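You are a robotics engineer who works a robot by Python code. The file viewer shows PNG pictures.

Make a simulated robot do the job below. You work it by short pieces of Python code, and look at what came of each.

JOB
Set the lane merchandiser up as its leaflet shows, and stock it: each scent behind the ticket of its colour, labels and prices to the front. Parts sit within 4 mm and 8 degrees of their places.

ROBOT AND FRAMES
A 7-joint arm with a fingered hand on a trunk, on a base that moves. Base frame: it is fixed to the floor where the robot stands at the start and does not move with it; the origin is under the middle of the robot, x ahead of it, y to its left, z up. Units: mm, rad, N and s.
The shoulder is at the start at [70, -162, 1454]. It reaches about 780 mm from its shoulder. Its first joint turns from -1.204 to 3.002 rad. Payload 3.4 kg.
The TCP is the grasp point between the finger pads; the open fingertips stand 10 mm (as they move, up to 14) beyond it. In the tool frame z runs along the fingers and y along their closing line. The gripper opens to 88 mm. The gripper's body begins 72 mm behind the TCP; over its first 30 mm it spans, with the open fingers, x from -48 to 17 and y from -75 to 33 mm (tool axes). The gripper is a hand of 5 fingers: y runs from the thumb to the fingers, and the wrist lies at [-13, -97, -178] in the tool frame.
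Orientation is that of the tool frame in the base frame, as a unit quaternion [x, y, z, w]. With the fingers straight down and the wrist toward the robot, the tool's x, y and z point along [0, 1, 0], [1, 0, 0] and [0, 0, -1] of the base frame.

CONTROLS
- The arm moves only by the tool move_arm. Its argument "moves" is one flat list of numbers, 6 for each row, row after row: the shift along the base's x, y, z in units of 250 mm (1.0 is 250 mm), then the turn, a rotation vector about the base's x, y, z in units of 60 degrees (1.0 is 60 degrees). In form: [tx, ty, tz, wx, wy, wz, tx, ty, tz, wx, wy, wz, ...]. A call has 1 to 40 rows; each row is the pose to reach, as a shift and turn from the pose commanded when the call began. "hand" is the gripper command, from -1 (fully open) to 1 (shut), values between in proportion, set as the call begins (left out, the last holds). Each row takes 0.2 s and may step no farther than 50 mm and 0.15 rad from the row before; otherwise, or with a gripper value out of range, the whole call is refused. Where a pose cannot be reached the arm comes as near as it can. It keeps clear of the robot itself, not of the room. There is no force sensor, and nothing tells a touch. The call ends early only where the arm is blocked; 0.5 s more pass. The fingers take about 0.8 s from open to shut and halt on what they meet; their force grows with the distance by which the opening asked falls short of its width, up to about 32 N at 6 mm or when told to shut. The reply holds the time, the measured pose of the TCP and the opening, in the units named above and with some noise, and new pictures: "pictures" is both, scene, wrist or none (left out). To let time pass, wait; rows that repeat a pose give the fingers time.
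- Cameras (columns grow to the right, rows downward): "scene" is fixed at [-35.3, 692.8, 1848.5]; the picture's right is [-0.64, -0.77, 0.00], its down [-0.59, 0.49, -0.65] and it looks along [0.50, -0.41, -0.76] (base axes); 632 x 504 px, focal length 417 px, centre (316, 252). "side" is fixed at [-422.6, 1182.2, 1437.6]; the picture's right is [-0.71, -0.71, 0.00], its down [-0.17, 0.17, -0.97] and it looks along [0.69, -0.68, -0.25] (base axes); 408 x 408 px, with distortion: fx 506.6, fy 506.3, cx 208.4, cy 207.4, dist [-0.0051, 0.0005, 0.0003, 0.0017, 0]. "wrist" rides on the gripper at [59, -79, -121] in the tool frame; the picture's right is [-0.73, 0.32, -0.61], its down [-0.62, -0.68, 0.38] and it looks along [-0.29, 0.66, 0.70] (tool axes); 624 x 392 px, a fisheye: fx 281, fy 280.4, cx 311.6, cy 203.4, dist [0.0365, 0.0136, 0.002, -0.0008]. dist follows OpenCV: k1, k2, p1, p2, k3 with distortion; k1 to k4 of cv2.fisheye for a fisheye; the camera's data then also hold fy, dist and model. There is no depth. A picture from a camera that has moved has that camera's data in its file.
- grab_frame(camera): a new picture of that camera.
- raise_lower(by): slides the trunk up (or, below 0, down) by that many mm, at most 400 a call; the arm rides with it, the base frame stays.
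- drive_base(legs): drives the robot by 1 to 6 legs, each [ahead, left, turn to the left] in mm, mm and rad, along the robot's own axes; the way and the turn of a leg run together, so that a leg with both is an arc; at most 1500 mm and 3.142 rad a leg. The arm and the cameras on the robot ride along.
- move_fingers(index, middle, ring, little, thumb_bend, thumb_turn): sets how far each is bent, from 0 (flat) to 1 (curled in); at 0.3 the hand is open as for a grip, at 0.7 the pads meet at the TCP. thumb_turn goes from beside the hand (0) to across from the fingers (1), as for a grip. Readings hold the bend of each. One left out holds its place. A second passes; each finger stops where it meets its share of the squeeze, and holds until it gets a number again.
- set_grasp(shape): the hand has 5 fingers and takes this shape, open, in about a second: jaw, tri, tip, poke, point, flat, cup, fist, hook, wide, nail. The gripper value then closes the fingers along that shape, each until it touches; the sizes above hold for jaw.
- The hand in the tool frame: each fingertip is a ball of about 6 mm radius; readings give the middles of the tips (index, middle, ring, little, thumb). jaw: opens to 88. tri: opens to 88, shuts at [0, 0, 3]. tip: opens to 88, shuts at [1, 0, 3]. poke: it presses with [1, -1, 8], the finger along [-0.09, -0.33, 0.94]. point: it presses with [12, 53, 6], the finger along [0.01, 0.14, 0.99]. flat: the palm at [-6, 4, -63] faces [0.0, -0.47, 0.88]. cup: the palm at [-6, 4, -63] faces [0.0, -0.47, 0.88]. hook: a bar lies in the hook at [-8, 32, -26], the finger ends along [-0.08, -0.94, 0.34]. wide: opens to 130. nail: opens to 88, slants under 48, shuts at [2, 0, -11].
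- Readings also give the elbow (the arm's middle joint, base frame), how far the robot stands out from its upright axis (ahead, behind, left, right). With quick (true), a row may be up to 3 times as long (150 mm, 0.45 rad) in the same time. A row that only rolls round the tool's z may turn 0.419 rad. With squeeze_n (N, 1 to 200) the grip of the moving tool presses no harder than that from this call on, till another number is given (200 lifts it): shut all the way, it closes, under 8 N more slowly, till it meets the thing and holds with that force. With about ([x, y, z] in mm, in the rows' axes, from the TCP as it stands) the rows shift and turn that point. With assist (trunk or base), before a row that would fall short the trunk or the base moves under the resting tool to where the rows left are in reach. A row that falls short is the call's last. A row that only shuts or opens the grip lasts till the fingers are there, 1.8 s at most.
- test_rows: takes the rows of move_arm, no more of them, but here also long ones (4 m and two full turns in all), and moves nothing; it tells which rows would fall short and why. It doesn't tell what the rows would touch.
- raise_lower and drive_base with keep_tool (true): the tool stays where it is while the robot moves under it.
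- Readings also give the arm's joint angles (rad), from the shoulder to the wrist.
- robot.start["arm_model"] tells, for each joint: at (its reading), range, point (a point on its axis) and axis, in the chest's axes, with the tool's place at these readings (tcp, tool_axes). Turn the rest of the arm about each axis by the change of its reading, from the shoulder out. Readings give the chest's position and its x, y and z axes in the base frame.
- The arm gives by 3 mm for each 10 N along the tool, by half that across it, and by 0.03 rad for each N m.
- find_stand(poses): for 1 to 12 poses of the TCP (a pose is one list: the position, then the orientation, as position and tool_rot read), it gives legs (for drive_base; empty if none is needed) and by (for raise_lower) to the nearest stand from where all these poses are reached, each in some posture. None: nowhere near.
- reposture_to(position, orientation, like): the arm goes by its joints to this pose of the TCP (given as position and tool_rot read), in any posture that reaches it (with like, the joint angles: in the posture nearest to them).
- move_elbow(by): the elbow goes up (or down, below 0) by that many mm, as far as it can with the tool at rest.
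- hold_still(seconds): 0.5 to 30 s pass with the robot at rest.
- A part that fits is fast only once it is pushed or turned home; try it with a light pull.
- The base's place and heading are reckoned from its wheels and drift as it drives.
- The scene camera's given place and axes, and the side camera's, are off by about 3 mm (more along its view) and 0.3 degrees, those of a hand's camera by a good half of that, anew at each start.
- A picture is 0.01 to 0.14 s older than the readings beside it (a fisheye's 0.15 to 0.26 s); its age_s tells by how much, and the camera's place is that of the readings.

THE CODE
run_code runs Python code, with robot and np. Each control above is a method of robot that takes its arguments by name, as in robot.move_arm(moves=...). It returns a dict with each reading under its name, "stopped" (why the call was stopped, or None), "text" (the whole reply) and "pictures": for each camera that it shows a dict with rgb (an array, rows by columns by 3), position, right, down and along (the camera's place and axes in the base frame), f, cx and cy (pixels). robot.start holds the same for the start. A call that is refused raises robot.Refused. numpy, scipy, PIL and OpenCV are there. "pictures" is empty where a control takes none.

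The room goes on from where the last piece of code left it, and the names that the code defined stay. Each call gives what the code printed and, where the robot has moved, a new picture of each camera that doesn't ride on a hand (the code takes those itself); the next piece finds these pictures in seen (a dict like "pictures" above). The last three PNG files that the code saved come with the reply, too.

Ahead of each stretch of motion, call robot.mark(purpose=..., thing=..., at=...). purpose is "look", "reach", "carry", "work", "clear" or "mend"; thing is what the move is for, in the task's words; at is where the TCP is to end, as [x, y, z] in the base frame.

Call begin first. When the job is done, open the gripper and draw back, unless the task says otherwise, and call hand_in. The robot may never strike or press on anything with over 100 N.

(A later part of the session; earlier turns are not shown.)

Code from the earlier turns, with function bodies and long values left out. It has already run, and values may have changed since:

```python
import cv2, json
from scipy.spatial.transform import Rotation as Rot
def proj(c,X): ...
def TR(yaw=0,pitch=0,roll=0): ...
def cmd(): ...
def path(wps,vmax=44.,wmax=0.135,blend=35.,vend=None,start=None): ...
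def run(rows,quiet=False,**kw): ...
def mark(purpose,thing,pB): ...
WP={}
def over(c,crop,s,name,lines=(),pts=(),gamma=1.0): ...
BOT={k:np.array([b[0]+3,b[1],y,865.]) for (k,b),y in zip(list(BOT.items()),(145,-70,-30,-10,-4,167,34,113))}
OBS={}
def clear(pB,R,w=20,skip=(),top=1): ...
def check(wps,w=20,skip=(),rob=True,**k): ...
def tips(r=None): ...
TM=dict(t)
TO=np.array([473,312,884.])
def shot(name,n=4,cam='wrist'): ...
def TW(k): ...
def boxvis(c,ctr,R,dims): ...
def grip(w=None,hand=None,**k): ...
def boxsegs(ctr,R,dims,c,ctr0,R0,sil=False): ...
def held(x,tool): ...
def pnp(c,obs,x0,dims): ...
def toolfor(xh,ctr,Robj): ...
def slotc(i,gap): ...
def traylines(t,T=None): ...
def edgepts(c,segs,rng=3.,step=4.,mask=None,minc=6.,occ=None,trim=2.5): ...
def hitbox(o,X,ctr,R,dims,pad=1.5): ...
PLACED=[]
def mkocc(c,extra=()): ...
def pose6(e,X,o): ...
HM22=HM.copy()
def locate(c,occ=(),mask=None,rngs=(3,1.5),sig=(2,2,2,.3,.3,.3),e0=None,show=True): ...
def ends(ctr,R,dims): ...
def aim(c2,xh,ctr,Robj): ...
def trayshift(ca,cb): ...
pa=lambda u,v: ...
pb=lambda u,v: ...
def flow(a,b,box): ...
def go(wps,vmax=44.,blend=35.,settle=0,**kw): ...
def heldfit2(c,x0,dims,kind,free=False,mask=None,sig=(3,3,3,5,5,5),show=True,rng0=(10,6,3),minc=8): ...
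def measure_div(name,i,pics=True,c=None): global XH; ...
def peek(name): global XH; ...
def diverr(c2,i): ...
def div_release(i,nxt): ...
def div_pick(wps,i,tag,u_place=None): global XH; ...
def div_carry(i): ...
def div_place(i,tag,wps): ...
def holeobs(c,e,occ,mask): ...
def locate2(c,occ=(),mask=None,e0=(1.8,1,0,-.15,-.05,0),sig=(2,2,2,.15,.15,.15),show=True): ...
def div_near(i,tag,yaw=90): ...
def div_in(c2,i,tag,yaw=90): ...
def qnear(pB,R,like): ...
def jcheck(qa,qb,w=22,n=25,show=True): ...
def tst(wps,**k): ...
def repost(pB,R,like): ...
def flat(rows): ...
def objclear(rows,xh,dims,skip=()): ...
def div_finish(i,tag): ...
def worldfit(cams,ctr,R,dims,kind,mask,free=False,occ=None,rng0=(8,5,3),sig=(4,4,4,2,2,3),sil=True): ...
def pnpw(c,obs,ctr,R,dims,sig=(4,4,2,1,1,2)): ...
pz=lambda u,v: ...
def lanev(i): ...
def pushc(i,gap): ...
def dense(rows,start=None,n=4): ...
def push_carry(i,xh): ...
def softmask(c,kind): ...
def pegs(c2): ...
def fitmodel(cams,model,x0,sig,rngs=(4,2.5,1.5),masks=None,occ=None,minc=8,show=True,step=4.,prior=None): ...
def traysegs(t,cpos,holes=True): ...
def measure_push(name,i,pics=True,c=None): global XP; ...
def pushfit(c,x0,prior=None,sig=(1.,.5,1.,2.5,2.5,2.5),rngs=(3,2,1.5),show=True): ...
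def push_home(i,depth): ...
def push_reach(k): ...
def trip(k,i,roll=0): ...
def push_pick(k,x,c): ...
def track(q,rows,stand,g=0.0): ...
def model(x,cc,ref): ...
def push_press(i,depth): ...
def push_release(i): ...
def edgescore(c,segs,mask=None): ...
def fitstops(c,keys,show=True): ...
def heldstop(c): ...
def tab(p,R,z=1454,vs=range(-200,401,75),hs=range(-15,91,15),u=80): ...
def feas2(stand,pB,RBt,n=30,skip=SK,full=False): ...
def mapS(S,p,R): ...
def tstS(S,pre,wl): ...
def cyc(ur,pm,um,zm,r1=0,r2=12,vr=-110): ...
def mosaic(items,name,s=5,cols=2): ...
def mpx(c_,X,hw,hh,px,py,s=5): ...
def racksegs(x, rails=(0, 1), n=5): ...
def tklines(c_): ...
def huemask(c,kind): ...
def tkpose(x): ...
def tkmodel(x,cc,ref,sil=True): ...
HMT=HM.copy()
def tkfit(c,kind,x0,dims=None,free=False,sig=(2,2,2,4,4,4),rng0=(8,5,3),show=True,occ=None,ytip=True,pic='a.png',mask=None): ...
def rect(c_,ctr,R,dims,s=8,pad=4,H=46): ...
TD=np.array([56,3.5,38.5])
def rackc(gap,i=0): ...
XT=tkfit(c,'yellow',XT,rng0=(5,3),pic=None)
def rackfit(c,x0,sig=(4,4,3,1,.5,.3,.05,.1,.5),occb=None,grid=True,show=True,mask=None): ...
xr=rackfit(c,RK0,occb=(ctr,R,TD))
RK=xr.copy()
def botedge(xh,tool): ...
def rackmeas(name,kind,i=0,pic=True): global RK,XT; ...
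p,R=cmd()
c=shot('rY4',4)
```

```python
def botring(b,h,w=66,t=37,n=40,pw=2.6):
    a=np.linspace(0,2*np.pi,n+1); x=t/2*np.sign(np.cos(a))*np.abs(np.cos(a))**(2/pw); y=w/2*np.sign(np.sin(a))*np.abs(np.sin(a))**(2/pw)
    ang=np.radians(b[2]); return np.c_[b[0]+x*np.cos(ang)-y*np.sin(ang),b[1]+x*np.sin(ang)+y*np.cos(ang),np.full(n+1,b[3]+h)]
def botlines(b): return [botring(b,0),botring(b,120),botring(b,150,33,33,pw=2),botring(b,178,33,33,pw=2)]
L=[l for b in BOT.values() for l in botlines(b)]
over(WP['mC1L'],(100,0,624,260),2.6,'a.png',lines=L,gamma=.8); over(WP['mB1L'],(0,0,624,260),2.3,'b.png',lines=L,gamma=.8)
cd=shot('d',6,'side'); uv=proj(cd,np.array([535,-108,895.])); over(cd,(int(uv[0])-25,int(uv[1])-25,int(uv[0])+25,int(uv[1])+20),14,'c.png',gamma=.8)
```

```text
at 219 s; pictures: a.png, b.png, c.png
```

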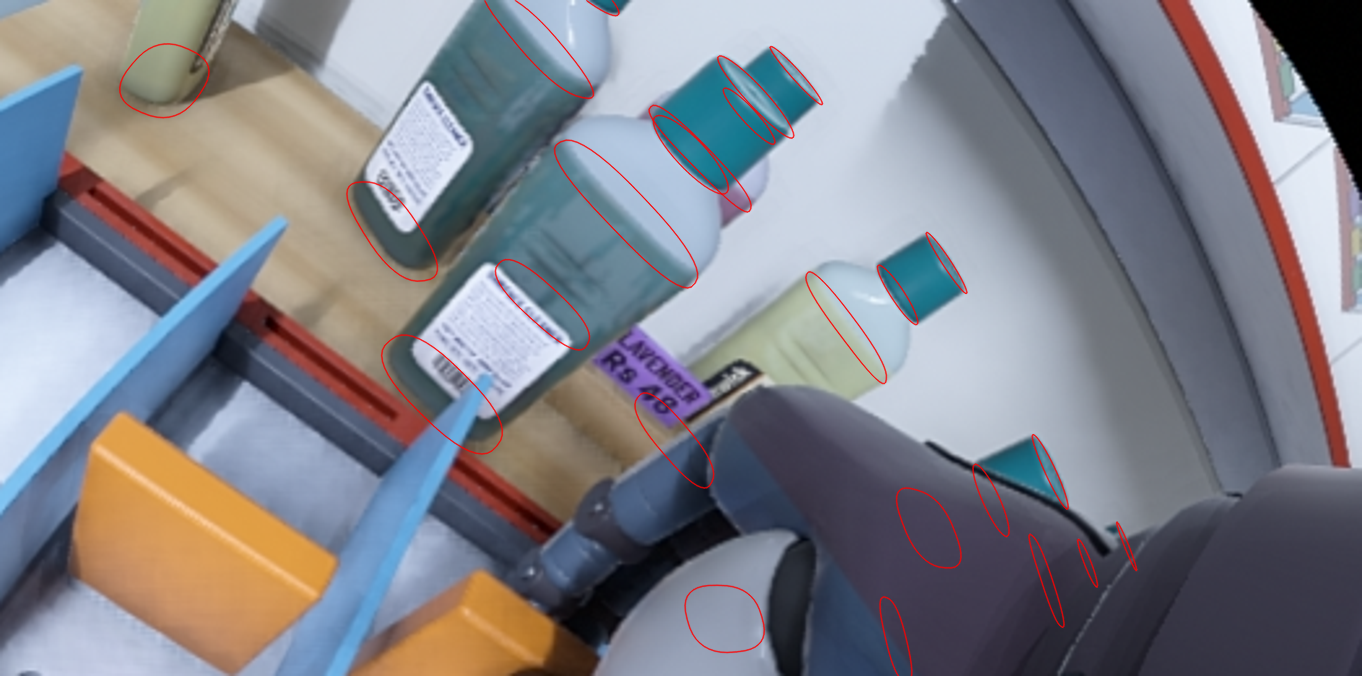

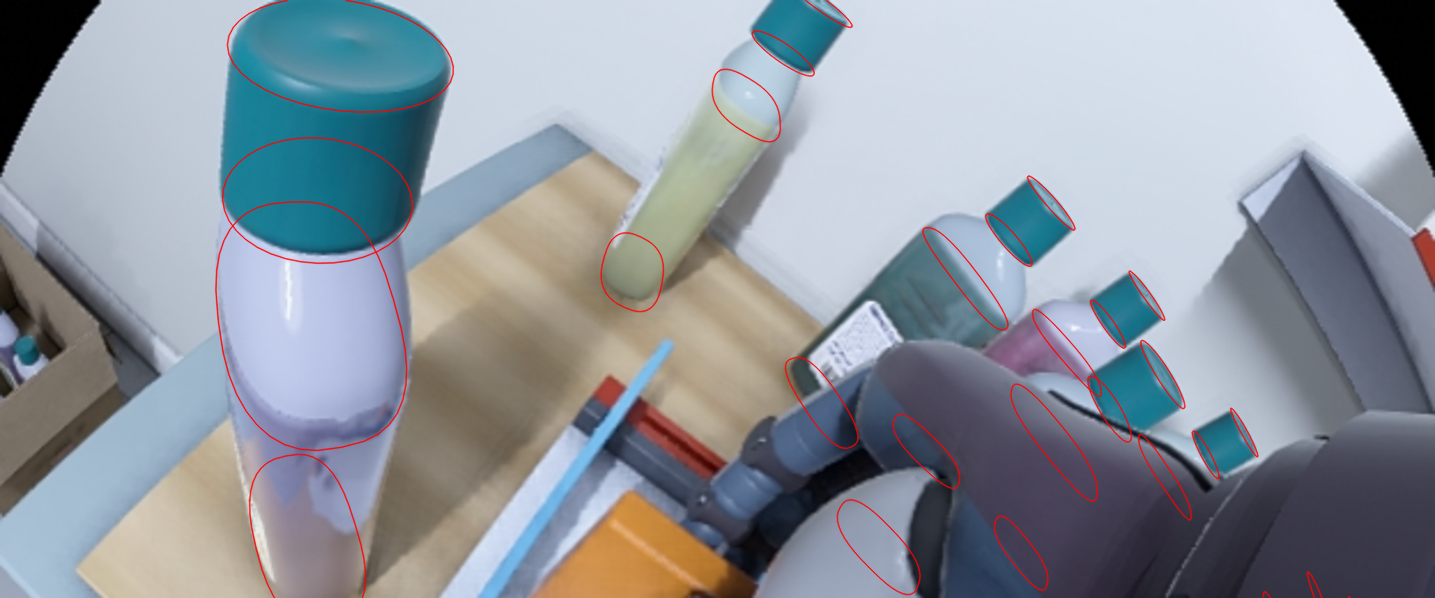

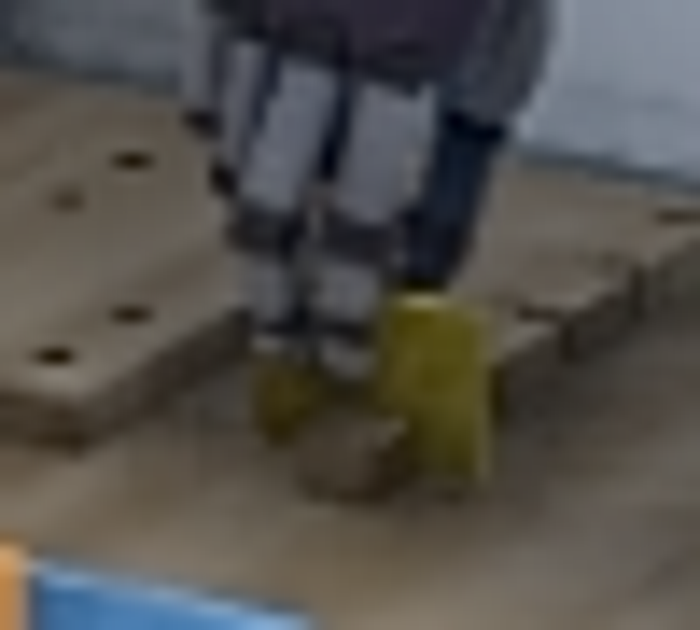

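```python
def swing(off,roll):
    p,R=cmd(); ph=np.array([535.5+off,-108.5,934])
    return [(p+[0,0,24],R,20),([560,-108,945],TR(48,2,-3)),([585,-108,950],TR(0,0,0)),([568,-108,946],TR(-48,0,roll/2)),(ph,TR(-90,2,roll))]
def lanepath(i,xh,gap=12):
    pt,Rt=toolfor(xh,np.array([TO[0]+TM['at'],lanev(i),897.3+gap+TD[2]/2]),TR(0)); pt=pt+[1.5,-1,0]; p,R=cmd()
    return [([572,-40,975],TR(-55,4,5)),([535,110,1000],TR(-18,8,5)),([535,pt[1]-50,1000],TR(0,8,3)),([562,pt[1]-4,985],Rt,25),(pt+[-3,0,22],Rt,20),(pt,Rt,14)]
wps=swing(8,2); OBS['track']=((507,-111,873),(564,-106,912))
check(wps,w=26,blend=14,skip=('track',),rob=False)
pg=wps[-1][0]-[0,0,29]; Rg=wps[-1][1]; xh=np.array([-8,-1.3,13.5,3,-2,0])
lp=lanepath(2,xh)
r=robot.test_rows(moves=flat([(np.array(w[0],float),w[1]) for w in wps+[(pg,Rg),(pg+[0,0,35],Rg)]+lp+[(lp[-1][0]-[0,0,24],lp[-1][1])]])); print(r['text'].split('\n')[0])
r,rows=tst(wps,blend=14); print(len(rows),r['text'].split('\n')[0])
```

```text
rows 26 marg -0.06 j 6 q2min 0.14 qend [-0.16  0.14  0.8   1.51 -0.47 -1.48  1.61] hand (31.3, 'rack') arm 145
every row is in reach
26 every row is in reach
at 219 s; pictures: scene, side
```

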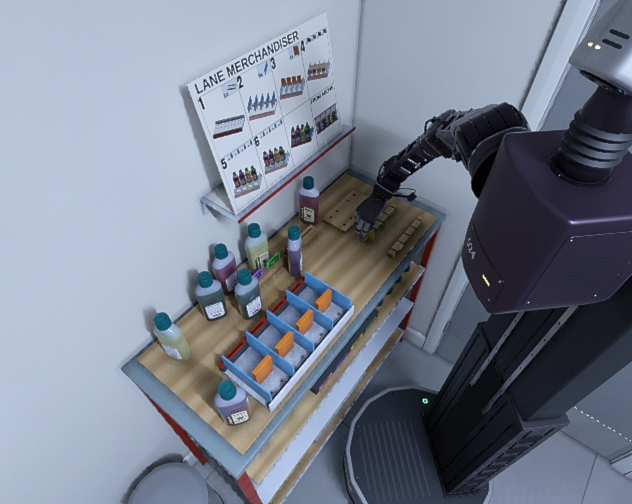

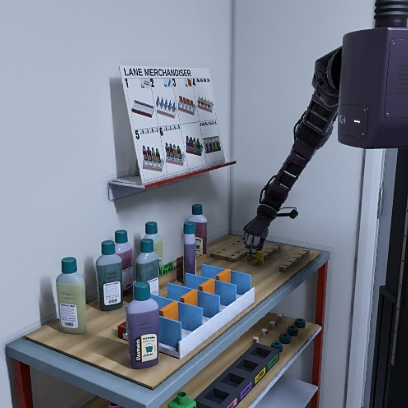

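```python
mark('reach','ticket',wps[-1][0]-[0,0,29])
r=go(wps,blend=14,settle=2)
c=shot('sY1',6)
RK2=rackfit(c,RK,sig=(4,4,3,1,.05,.05,.02,.05,.1),occb=(np.array([535.5,-108.5,893]),TR(90),TD),mask=HM22); print(RK2[:4],c['tool'][0])
ctr=np.array([RK2[0]+.5,RK2[1],RK2[2]-10+TD[2]/2])
over(c,(150,150,400,370),5,'a.png',lines=[[s[0],s[1]] for s in racksegs(RK2)]+[([a,b],(0,255,0)) for a,b in boxsegs(ctr,TR(90),TD,c,ctr,TR(90),True)],gamma=.7)
```

```text
t 225.0 p [ 543.7 -106.7  934.8] err [0.2 1.8 0.8] rot err [ 0.18 -0.12 -0.06] grip 24.6 stopped None
   q [-0.07  0.07  0.94  1.52 -0.58 -1.41  1.49] elbow [ 266.   40. 1148.] chest [  78.  139. 1454.]
   fit n [162] med|r| [0.12] sd [0.09 0.12 0.13 0.04 0.05 0.05 0.02 0.05 0.08]
[ 531.29 -108.49  884.25    0.04] [ 543.21 -107.46  934.78]
at 225 s; pictures: scene, side, a.png
```

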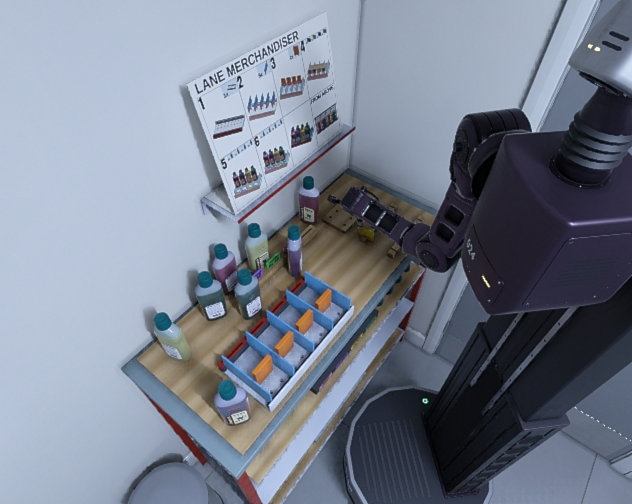

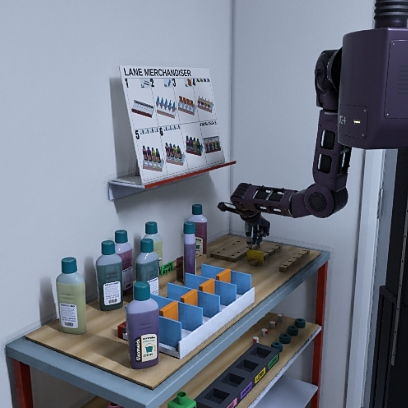

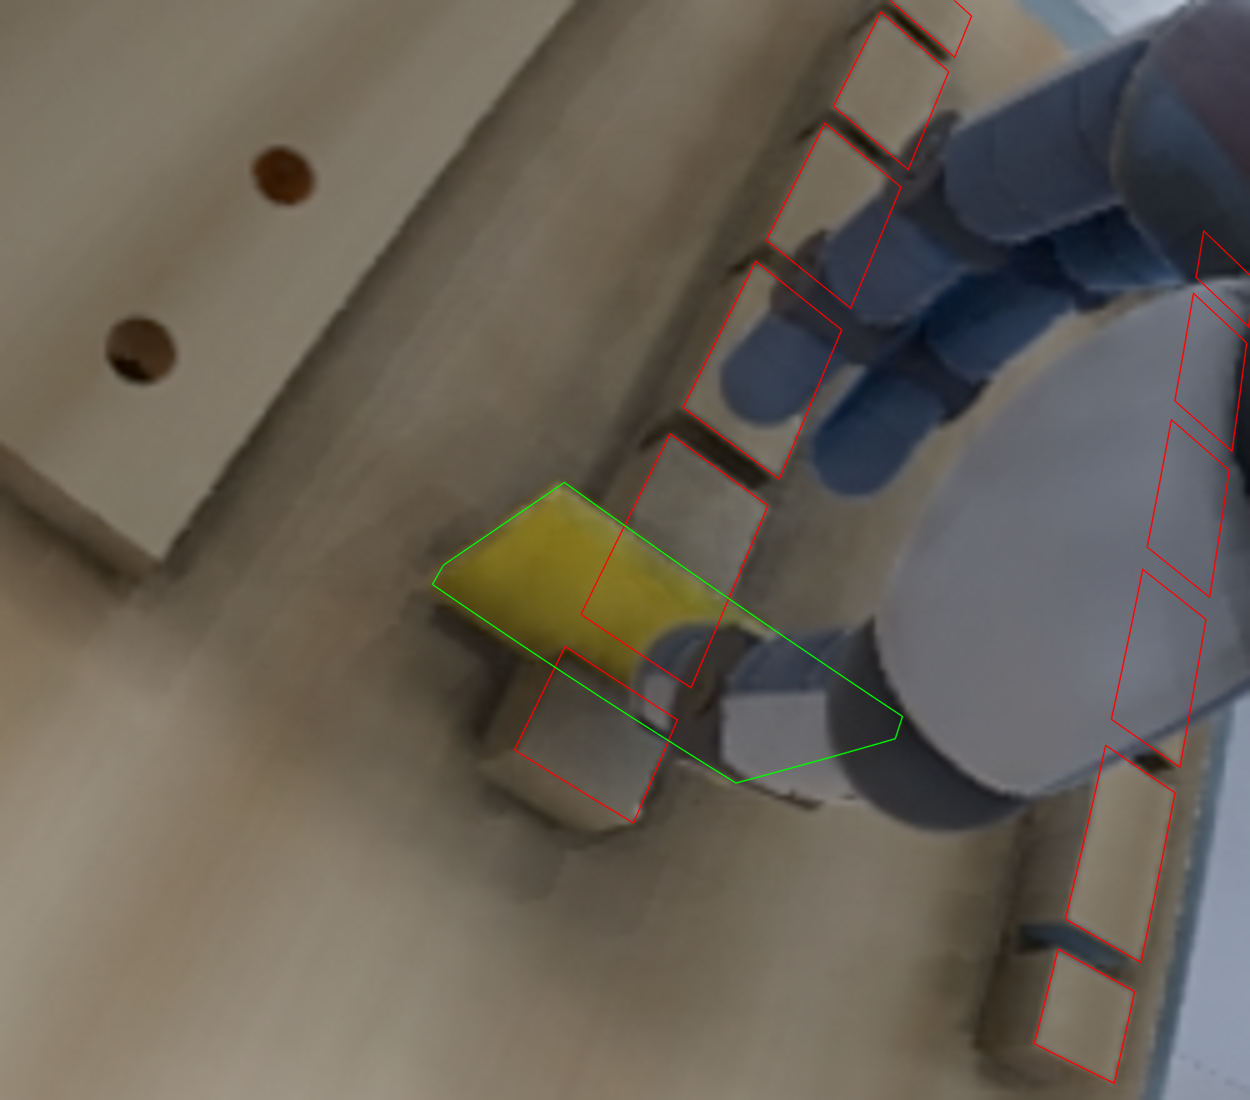

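```python
def rackget(c,RK2,off,kind,name):
    global XT
    d=c['cmd'][0]-c['tool'][0]; R=c['cmd'][1]
    p=np.array([RK2[0]+.5+off,RK2[1]-1.2,RK2[2]-10+TD[2]-6.8])+d*[.7,.7,.7]
    mark('reach','ticket',p)
    go([(p+[0,0,14],R,16),(p,R,10)],blend=4)
    grip(hand=1,squeeze_n=6); OBS.pop('track',None)
    mark('carry','ticket',p+[0,0,32])
    go([(p+[0,0,15],None,8),(p+[0,0,32],None,16)],blend=4,settle=1); tips()
    c=shot(name,6); Ro=R.T@TR(-90); x0=np.r_[Ro@[-off,0,12.5]+[0,-1.3,0],np.degrees(Rot.from_matrix(Ro).as_rotvec())+[3,0,0]]
    XT=tkfit(c,kind,x0); print(x0,XT); return c
c=rackget(c,RK2,8,'yellow','sY2')
```

```text
t 226.6 p [ 539.  -110.6  905.8] err [-1.  -0.2  0.4] rot err [ 0.18 -0.12 -0.06] grip 24.6 stopped None
   q [-0.03  0.05  0.99  1.4  -0.63 -1.29  1.51] elbow [ 273.   53. 1147.] chest [  78.  139. 1454.]
   tips [[7.9, 2.7, 3.8], [-8.2, 5.0, 2.1], [-19.9, -6.1, -46.7], [-29.9, -7.2, -53.4], [0.6, -9.2, 2.8]] bend [0.68, 0.7, 0.96, 0.97, 0.69, 1.0] w 0.0
t 229.2 p [ 539.3 -111.4  937.8] err [-0.7 -0.9  0.4] rot err [ 0.18 -0.12 -0.06] grip 0.0 stopped None
   q [ 0.    0.01  1.05  1.54 -0.65 -1.35  1.38] elbow [ 264.   64. 1147.] chest [  79.  139. 1454.]
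   tips [[7.9, 2.7, 3.8], [-6.8, 4.0, 4.3], [-21.2, -4.7, -53.5], [-30.6, -5.5, -58.5], [0.6, -9.2, 2.8]] bend [0.7, 0.7, 1.0, 1.0, 0.69, 1.0] w 0.0
   fit n [84] med|r| [0.08] sd [0.19 0.33 0.58 0.22 0.21 0.17]
[-8.43 -1.74 12.21  5.   -2.    0.03] [-6.34 -1.57 13.54  4.55  1.46 -5.38]
at 229 s; pictures: scene, side, a.png
```

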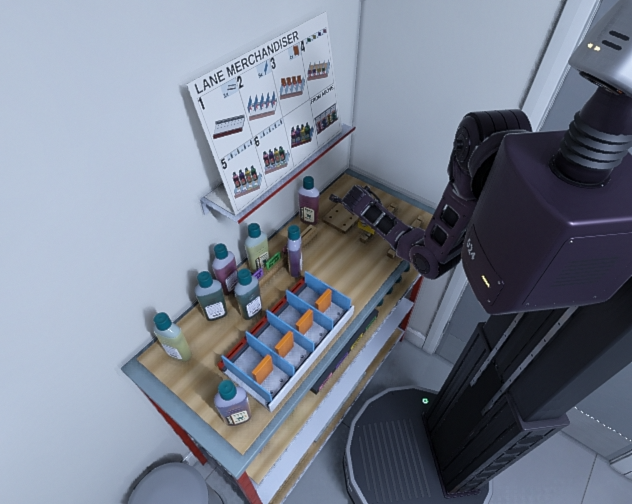

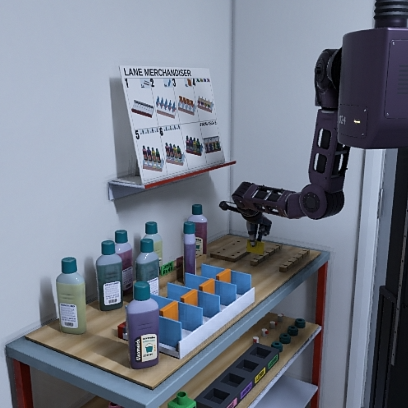

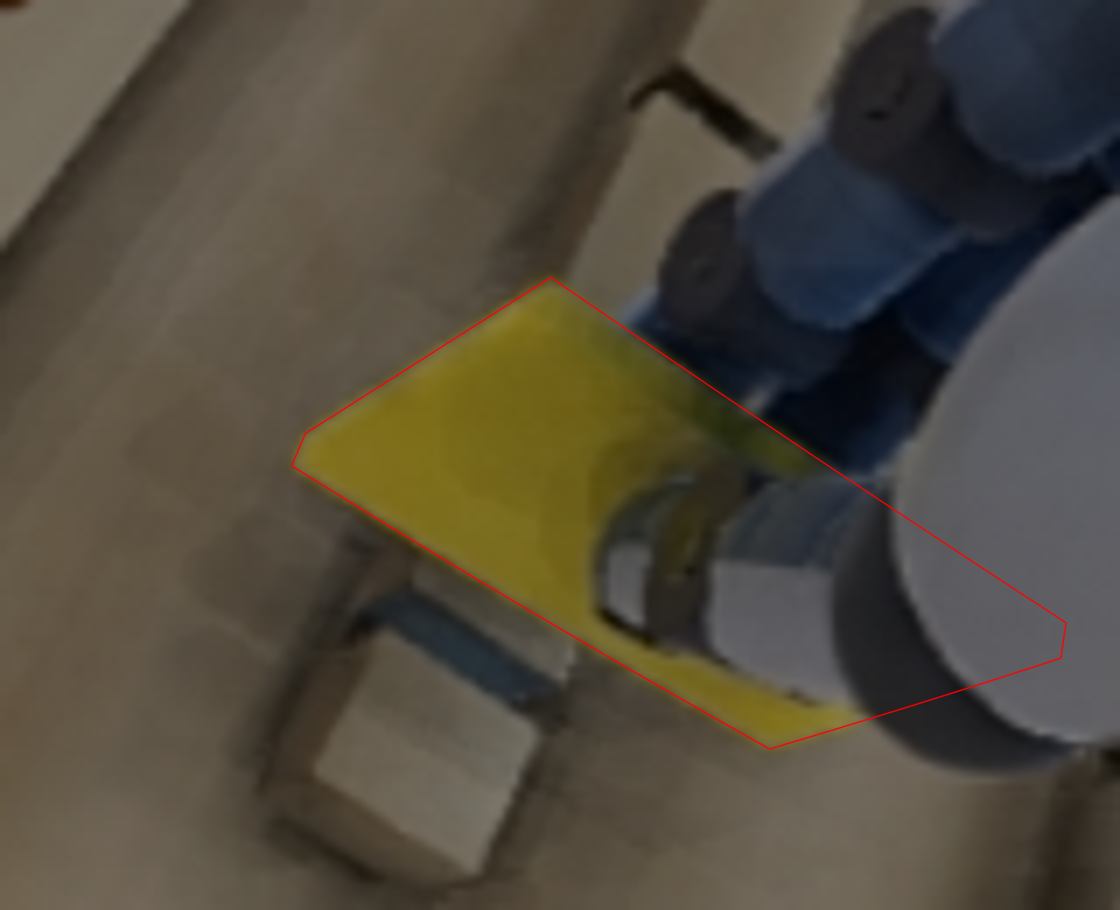

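```python
def railc(i,gap): return np.array([TO[0]+TM['at'],lanev(i),897.3+gap+TD[2]/2])
def railmeas(name,kind,i,pic=True,rng0=(5,3)):
    global XT
    c=shot(name,6)
    occ=lambda cc,X:any(hitbox(cc['position'],X,*b,pad=3.5) for b in PLACED)
    XT=tkfit(c,kind,XT,rng0=rng0,pic=None,show=False,occ=occ); ctr,R=held(XT,c['tool'])
    c2=locate2(c,[(ctr,R,TD)],mask=HMT,e0=(1,-1.5,-1,-.05,-.08,0),show=False); WP[name+'L']=c2
    B_,R=botedge(XT,c2['tool']); e=B_-railc(i,-TD[2]/2); c2['err']=e; ctr,R=held(XT,c2['tool'])
    print('   XT',XT,'e',c2['e'],'\n   edge',e[0],e[1],e[2],'lean',np.degrees(np.arcsin(R[:2,2])).round(1),'tool-cmd',c2['tool'][0]-c['cmd'][0],'clear',clear(*c2['tool'],4,skip=('rail',)))
    if pic: over(c2,(170,170,370,330),6,'a.png',lines=traylines(TM)+[([a,b],(255,0,0)) for a,b in boxsegs(ctr,R,TD,c2,ctr,R,True)],gamma=.8)
    return c2
wps=lanepath(2,XT)
check(wps,w=4,blend=16,skip=('rail',),rob=False); print(objclear(dense(path(wps,blend=16)),XT,TD)); print(clear(wps[-1][0]-[0,0,22],wps[-1][1],14,top=3))
r,rows=tst(wps+[(wps[-1][0]-[0,0,24],wps[-1][1])],blend=16); print(len(rows),r['text'].split('\n')[0])
```

```text
rows 21 marg 0.08 j 6 q2min -0.25 qend [ 0.25 -0.18  0.11  1.24 -0.83 -1.03  1.02] hand (10.7, 'd2') arm 149
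(2.8, 'd2')
[(11.2, 'greenB'), (13.0, 'd2'), (13.5, 'rail')]
22 every row is in reach
at 229 s; pictures: scene, side
```

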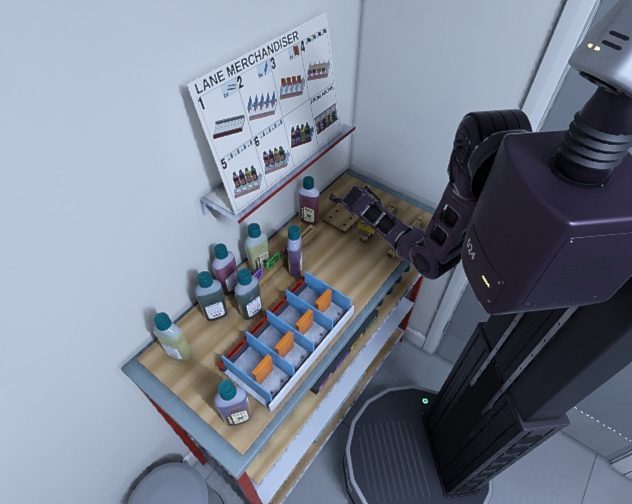

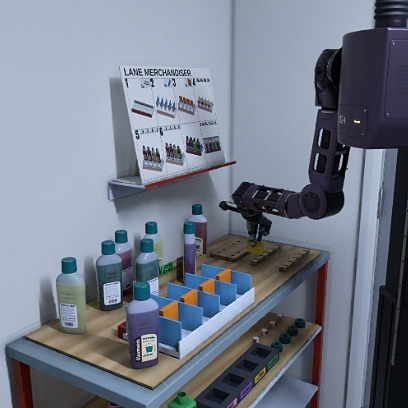

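```python
def lanepath(i,xh,gap=12):
    pt,Rt=toolfor(xh,railc(i,gap),TR(0)); pt=pt+[1.5,-1,0]
    w=[([572,-40,975],TR(-55,4,5)),([535,105,1002],TR(-18,8,5))]
    if i>0: w+=[([535,pt[1]-45,1002],TR(0,8,3))]
    return w+[([556,pt[1]-1,994],Rt,25),(pt+[-2,0,24],Rt,20),(pt,Rt,14)]
wps=lanepath(2,XT)
check(wps,w=4,blend=12,skip=('rail',),rob=False); oc=objclear(dense(path(wps,blend=12)),XT,TD); print(oc); assert oc[0]>7
r,rows=tst(wps+[(wps[-1][0]-[0,0,24],wps[-1][1])],blend=12); print(len(rows),r['text'].split('\n')[0]); assert r['text'].startswith('every')
mark('carry','ticket',wps[-1][0]-[0,0,22])
r=go(wps,blend=12,settle=2); tips()
c2=railmeas('tY1','yellow',2)
```

```text
rows 22 marg 0.08 j 6 q2min -0.26 qend [ 0.24 -0.18  0.1   1.24 -0.82 -1.04  1.03] hand (10.7, 'd2') arm 149
(7.4, 'd2')
23 every row is in reach
t 234.1 p [572.9 356.9 943.3] err [-2.5  0.2  1.2] rot err [-0.06 -0.11  0.02] grip 0.0 stopped None
   q [ 0.24 -0.02 -0.15  1.25 -0.66 -1.17  1.18] elbow [ 306.  154. 1159.] chest [  77.  141. 1453.]
   tips [[9.1, 1.6, 3.5], [-7.7, 3.2, 2.0], [-21.7, -3.6, -54.7], [-31.2, -5.7, -59.5], [1.5, -9.6, 3.5]] bend [0.7, 0.71, 1.0, 1.0, 0.68, 1.0] w 0.0
   XT [-5.68 -1.76 13.2   4.52  0.83 -6.16] e [-0.6  -1.95 -0.65 -0.07 -0.11 -0.06] 
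   edge [-1.2  29.68 13.14] [-0.77  1.68 13.43] [ -0.34 -26.31  13.72] lean [-0.  -0.6] tool-cmd [-2.12  2.18  1.12] clear (10.5, 'd2')
at 234 s; pictures: scene, side, a.png
```

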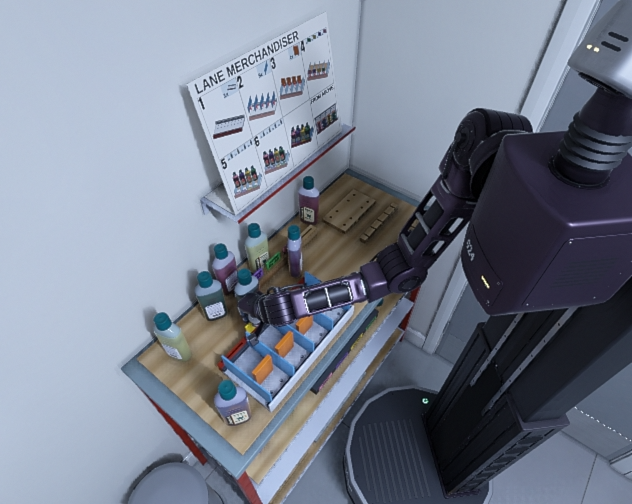

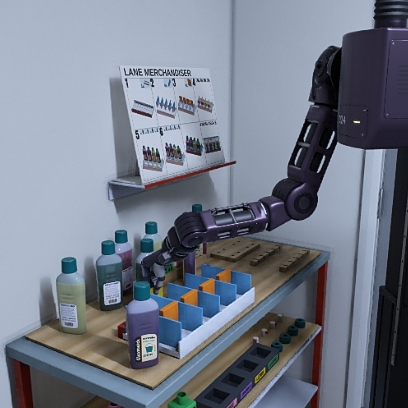

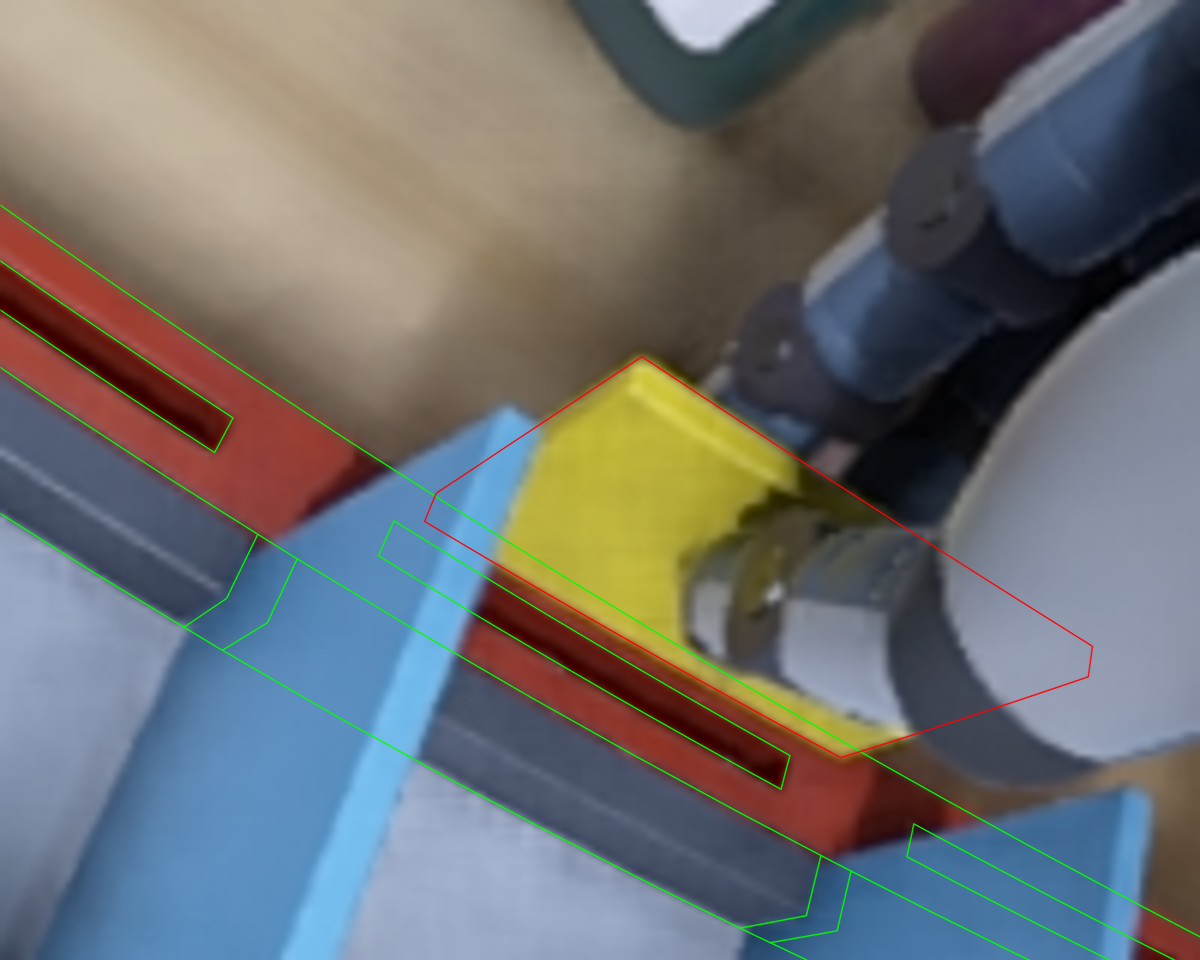

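```python
p,R=aim(c2,XT,railc(2,2.5),TR(0))
go([(p+[0,0,3],R,8),(p,R,4)],blend=2,settle=2); tips()
c2=railmeas('tY2','yellow',2,rng0=(3,))
```

```text
t 235.0 p [574.4 355.1 930.6] err [-1.8  0.4 -0.6] rot err [ 0.12 -0.13 -0.12] grip 0.0 stopped None
   q [ 0.25 -0.02 -0.14  1.19 -0.67 -1.13  1.23] elbow [ 308.  154. 1163.] chest [  77.  141. 1453.]
   tips [[9.1, 1.6, 3.5], [-7.7, 3.2, 2.0], [-21.7, -3.6, -54.7], [-31.2, -5.7, -59.5], [0.0, -8.5, 2.4]] bend [0.7, 0.7, 1.0, 1.0, 0.68, 1.0] w 0.0
   XT [-5.6  -2.06 12.82  5.22  1.38 -6.83] e [-0.13 -2.01 -0.54 -0.05 -0.14 -0.16] 
   edge [ 0.22 29.58  1.66] [0.48 1.58 1.29] [  0.74 -26.41   0.92] lean [-0.9  0.8] tool-cmd [-0.96  3.35 -0.43] clear (8.3, 'd2')
at 235 s; pictures: scene, side, a.png
```

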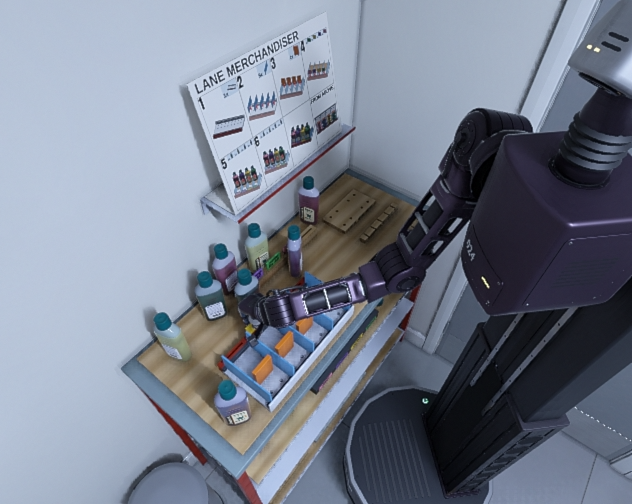

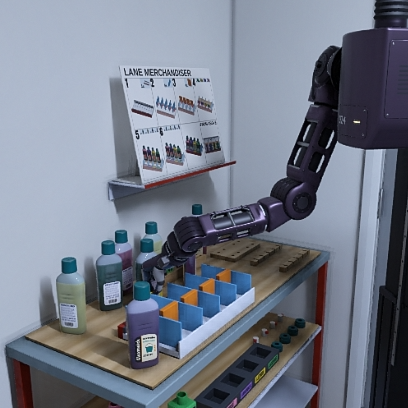

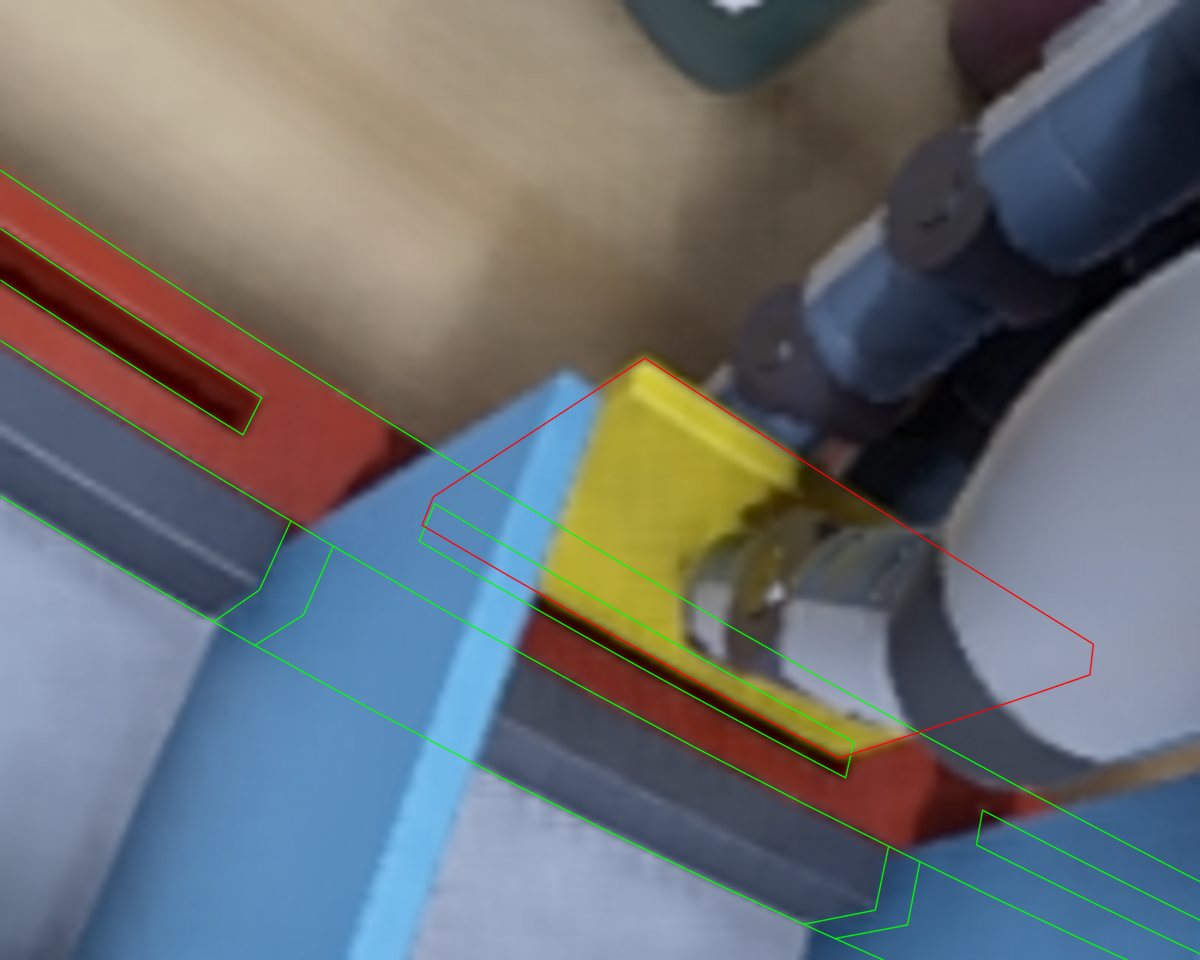

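```python
p,R=cmd()
run([(p+[-.4,-1.6,0],R)]*2); tips()
c2=railmeas('tY3','yellow',2,rng0=(3,))
```

```text
t 235.5 p [576.4 353.6 931.6] err [0.6 0.5 0.4] rot err [ 0.12 -0.13 -0.12] grip 0.0 stopped None
   q [ 0.25 -0.02 -0.14  1.19 -0.66 -1.12  1.22] elbow [ 310.  154. 1161.] chest [  77.  141. 1453.]
   tips [[9.1, 1.6, 3.5], [-7.7, 3.2, 2.0], [-21.7, -3.6, -54.7], [-31.2, -5.7, -59.5], [0.0, -8.5, 2.4]] bend [0.7, 0.7, 1.0, 1.0, 0.68, 1.0] w 0.0
   XT [-5.39 -2.15 12.67  4.86  1.82 -6.81] e [ 0.47 -2.7  -1.71 -0.03 -0.12 -0.02] 
   edge [-0.11 28.11  2.23] [0.16 0.12 1.65] [  0.44 -27.88   1.08] lean [-0.5  1.2] tool-cmd [-0.95  3.12 -0.21] clear (7.2, 'd2')
at 236 s; pictures: scene, side, a.png
```

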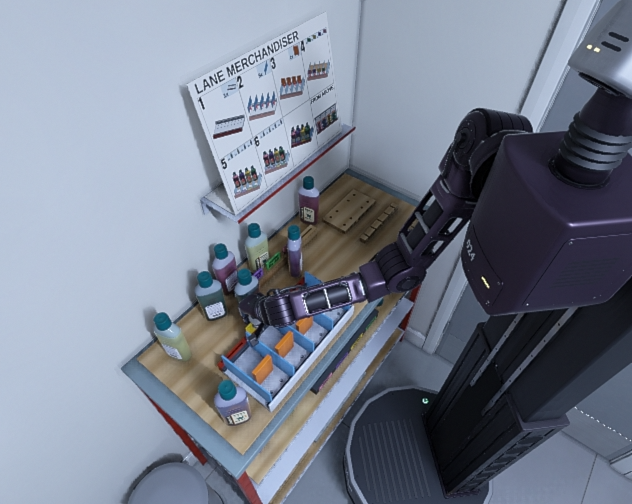

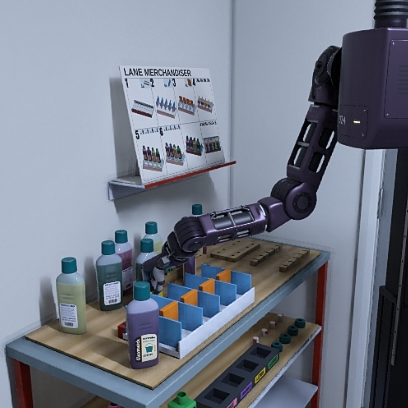

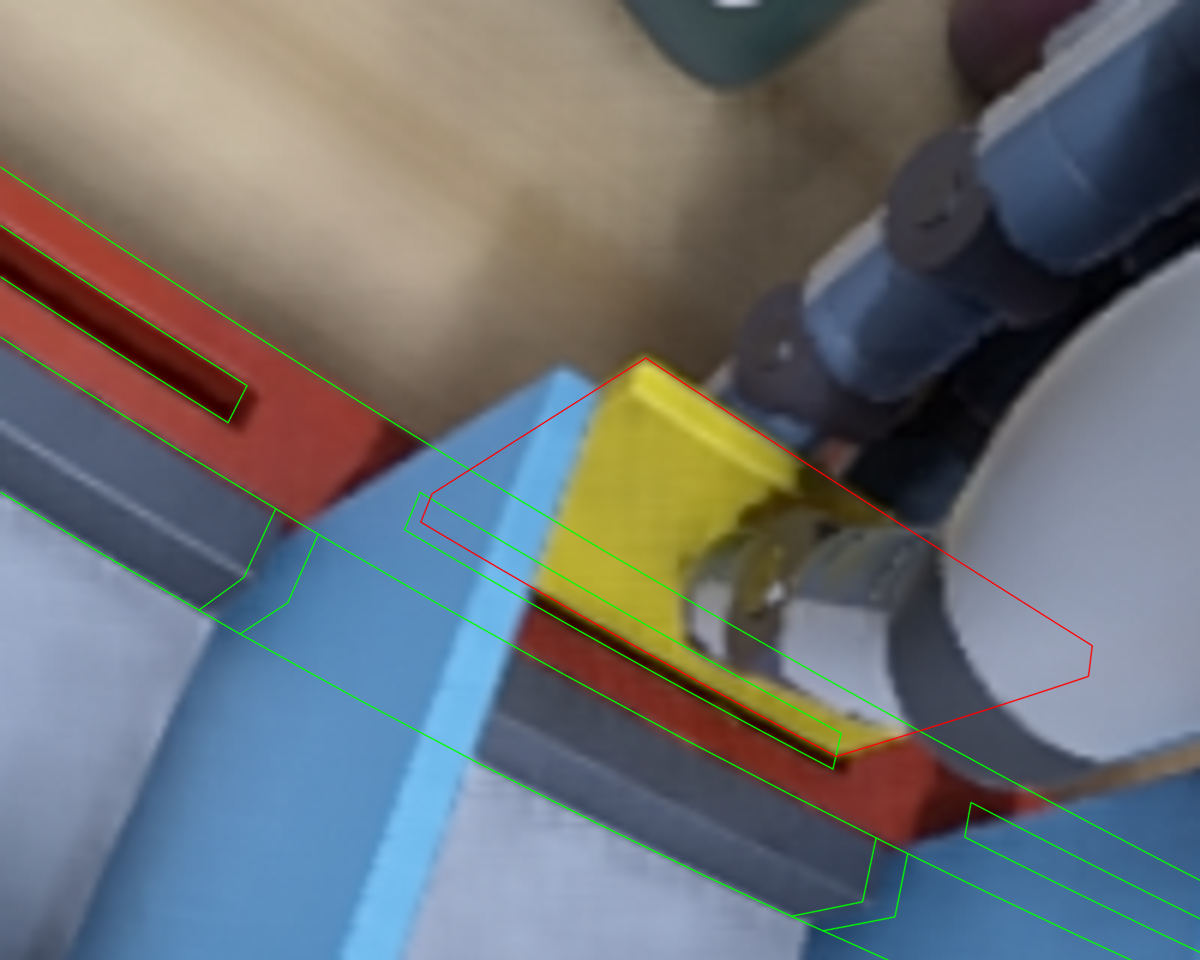

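```python
def samp(c,X):
    uv=proj(c,np.asarray(X,float)).astype(np.float32); return cv2.remap(c['rgb'].astype(np.float32),uv[None,:,0],uv[None,:,1],cv2.INTER_CUBIC)[0]
def slotend(c2,i,side,du=(-1.4,-.8),rng=4.):
    v0=lanev(i)+side*TM['tl']/2; s=np.arange(-rng,rng+.01,.1)
    pr=np.mean([samp(c2,np.c_[np.full_like(s,TO[0]+TM['at']+d),v0+s,np.full_like(s,897.3)])[:,0] for d in du],0)
    g=np.gradient(pr)*side; g=np.convolve(g,np.ones(5)/5,'same'); j=g[5:-5].argmax()+5; w=np.clip(g[j-5:j+6]-g[j]*.5,0,None)
    return round(float((s[j-5:j+6]*w).sum()/max(w.sum(),1e-6)),2),round(float(g[j]*10))
for n in ('tY1','tY2','tY3'):
    cc=WP[n+'L']; print(n,slotend(cc,3,-1,du=(-1,0,1)),slotend(cc,3,1,du=(-1,0,1)),slotend(cc,2,-1,du=(-1.7,-1.2)))
```

```text
tY1 (-0.2, 48) (0.21, 29) (0.07, 44)
tY2 (-0.12, 46) (0.11, 42) (-0.07, 37)
tY3 (-1.62, 51) (-0.97, 34) (-1.89, 39)
at 236 s; pictures: none, as the robot has not moved
```

```python
def shiftcam(c2,d):
    c3=dict(c2); c3['position']=c2['position']+d; c3['tool']=(c2['tool'][0]+d,c2['tool'][1]); return c3
def vfix(c2,i,free):
    """free: lanes whose slots are empty"""
    o=[slotend(c2,i,-1,du=(-1.7,-1.2))]
    if i+1 in free: o+=[slotend(c2,i+1,-1,du=(-1,0,1))]
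    o2=[a for a,g in o if g>15]
    dv=np.mean(o2) if o2 else 0.
    print('   slot ends',o); return shiftcam(c2,np.array([0,-dv,0]))
FREE={0,1,2,3}
def railmeas(name,kind,i,pic=True,rng0=(5,3),c=None,fix=True):
    global XT
    c=c or shot(name,6)
    occ=lambda cc,X:any(hitbox(cc['position'],X,*b,pad=3.5) for b in PLACED)
    XT=tkfit(c,kind,XT,rng0=rng0,pic=None,show=False,occ=occ); ctr,R=held(XT,c['tool'])
    c2=locate2(c,[(ctr,R,TD)],mask=HMT,e0=(0,-2.5,-1,-.05,-.08,0),show=False)
    if fix: c2=vfix(c2,i,FREE)
    WP[name+'L']=c2
    B_,R=botedge(XT,c2['tool']); e=B_-railc(i,-TD[2]/2); c2['err']=e; ctr,R=held(XT,c2['tool'])
    print('   XT',XT,'e',c2['e'],'\n   edge',e[0],e[1],e[2],'lean',np.degrees(np.arcsin(R[:2,2])).round(1),'tool-cmd',c2['tool'][0]-c['cmd'][0],'clear',clear(*c2['tool'],4,skip=('rail',)))
    if pic: over(c2,(170,170,370,330),6,'a.png',lines=traylines(TM)+[([a,b],(255,0,0)) for a,b in boxsegs(ctr,R,TD,c2,ctr,R,True)],gamma=.8)
    return c2
c2=railmeas('tY3','yellow',2,rng0=(3,),c=WP['tY3'],pic=False)
p,R=cmd(); dv=-c2['err'][1,1]*.9; print(dv)
run([(p+[-.2,dv,0],R)]*2); tips()
c2=railmeas('tY4','yellow',2,rng0=(3,))
cd=shot('d',4,'side'); over(cd,(90,220,220,370),7,'b.png',lines=botlines(BOT['greenB'])[2:],gamma=.8)
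```

```text
slot ends [(-0.36, 39), (-0.29, 51)]
   XT [-5.32 -2.24 12.51  4.8   1.87 -6.83] e [ 0.15 -3.86 -1.4  -0.07 -0.17 -0.04] 
   edge [ 0.01 29.81  1.99] [0.3  1.82 1.38] [  0.59 -26.17   0.77] lean [-0.5  1.2] tool-cmd [-0.72  4.7  -0.63] clear (8.1, 'd2')
-1.6359708365727557
t 236.0 p [577.7 350.9 931.2] err [ 2.1 -0.5 -0. ] rot err [ 0.27 -0.15  0.04] grip 0.0 stopped None
   q [ 0.24 -0.01 -0.14  1.21 -0.66 -1.13  1.22] elbow [ 309.  150. 1161.] chest [  77.  141. 1453.]
   tips [[9.1, 1.6, 3.5], [-7.7, 3.2, 2.0], [-21.7, -3.6, -54.7], [-31.2, -5.7, -59.5], [1.2, -9.4, 2.5]] bend [0.7, 0.7, 1.0, 1.0, 0.68, 1.0] w 0.0
   slot ends [(-0.8, 42), (-0.31, 45)]
   XT [-5.65 -1.97 13.14  5.87  1.65 -6.87] e [-0.36 -3.69 -0.13 -0.08 -0.15 -0.05] 
   edge [ 0.57 27.52  1.63] [ 0.9  -0.47  1.08] [  1.23 -28.47   0.53] lean [-1.5  1.1] tool-cmd [ 0.17  4.47 -0.33] clear (8.0, 'd2')
at 236 s; pictures: scene, side, a.png, b.png
```

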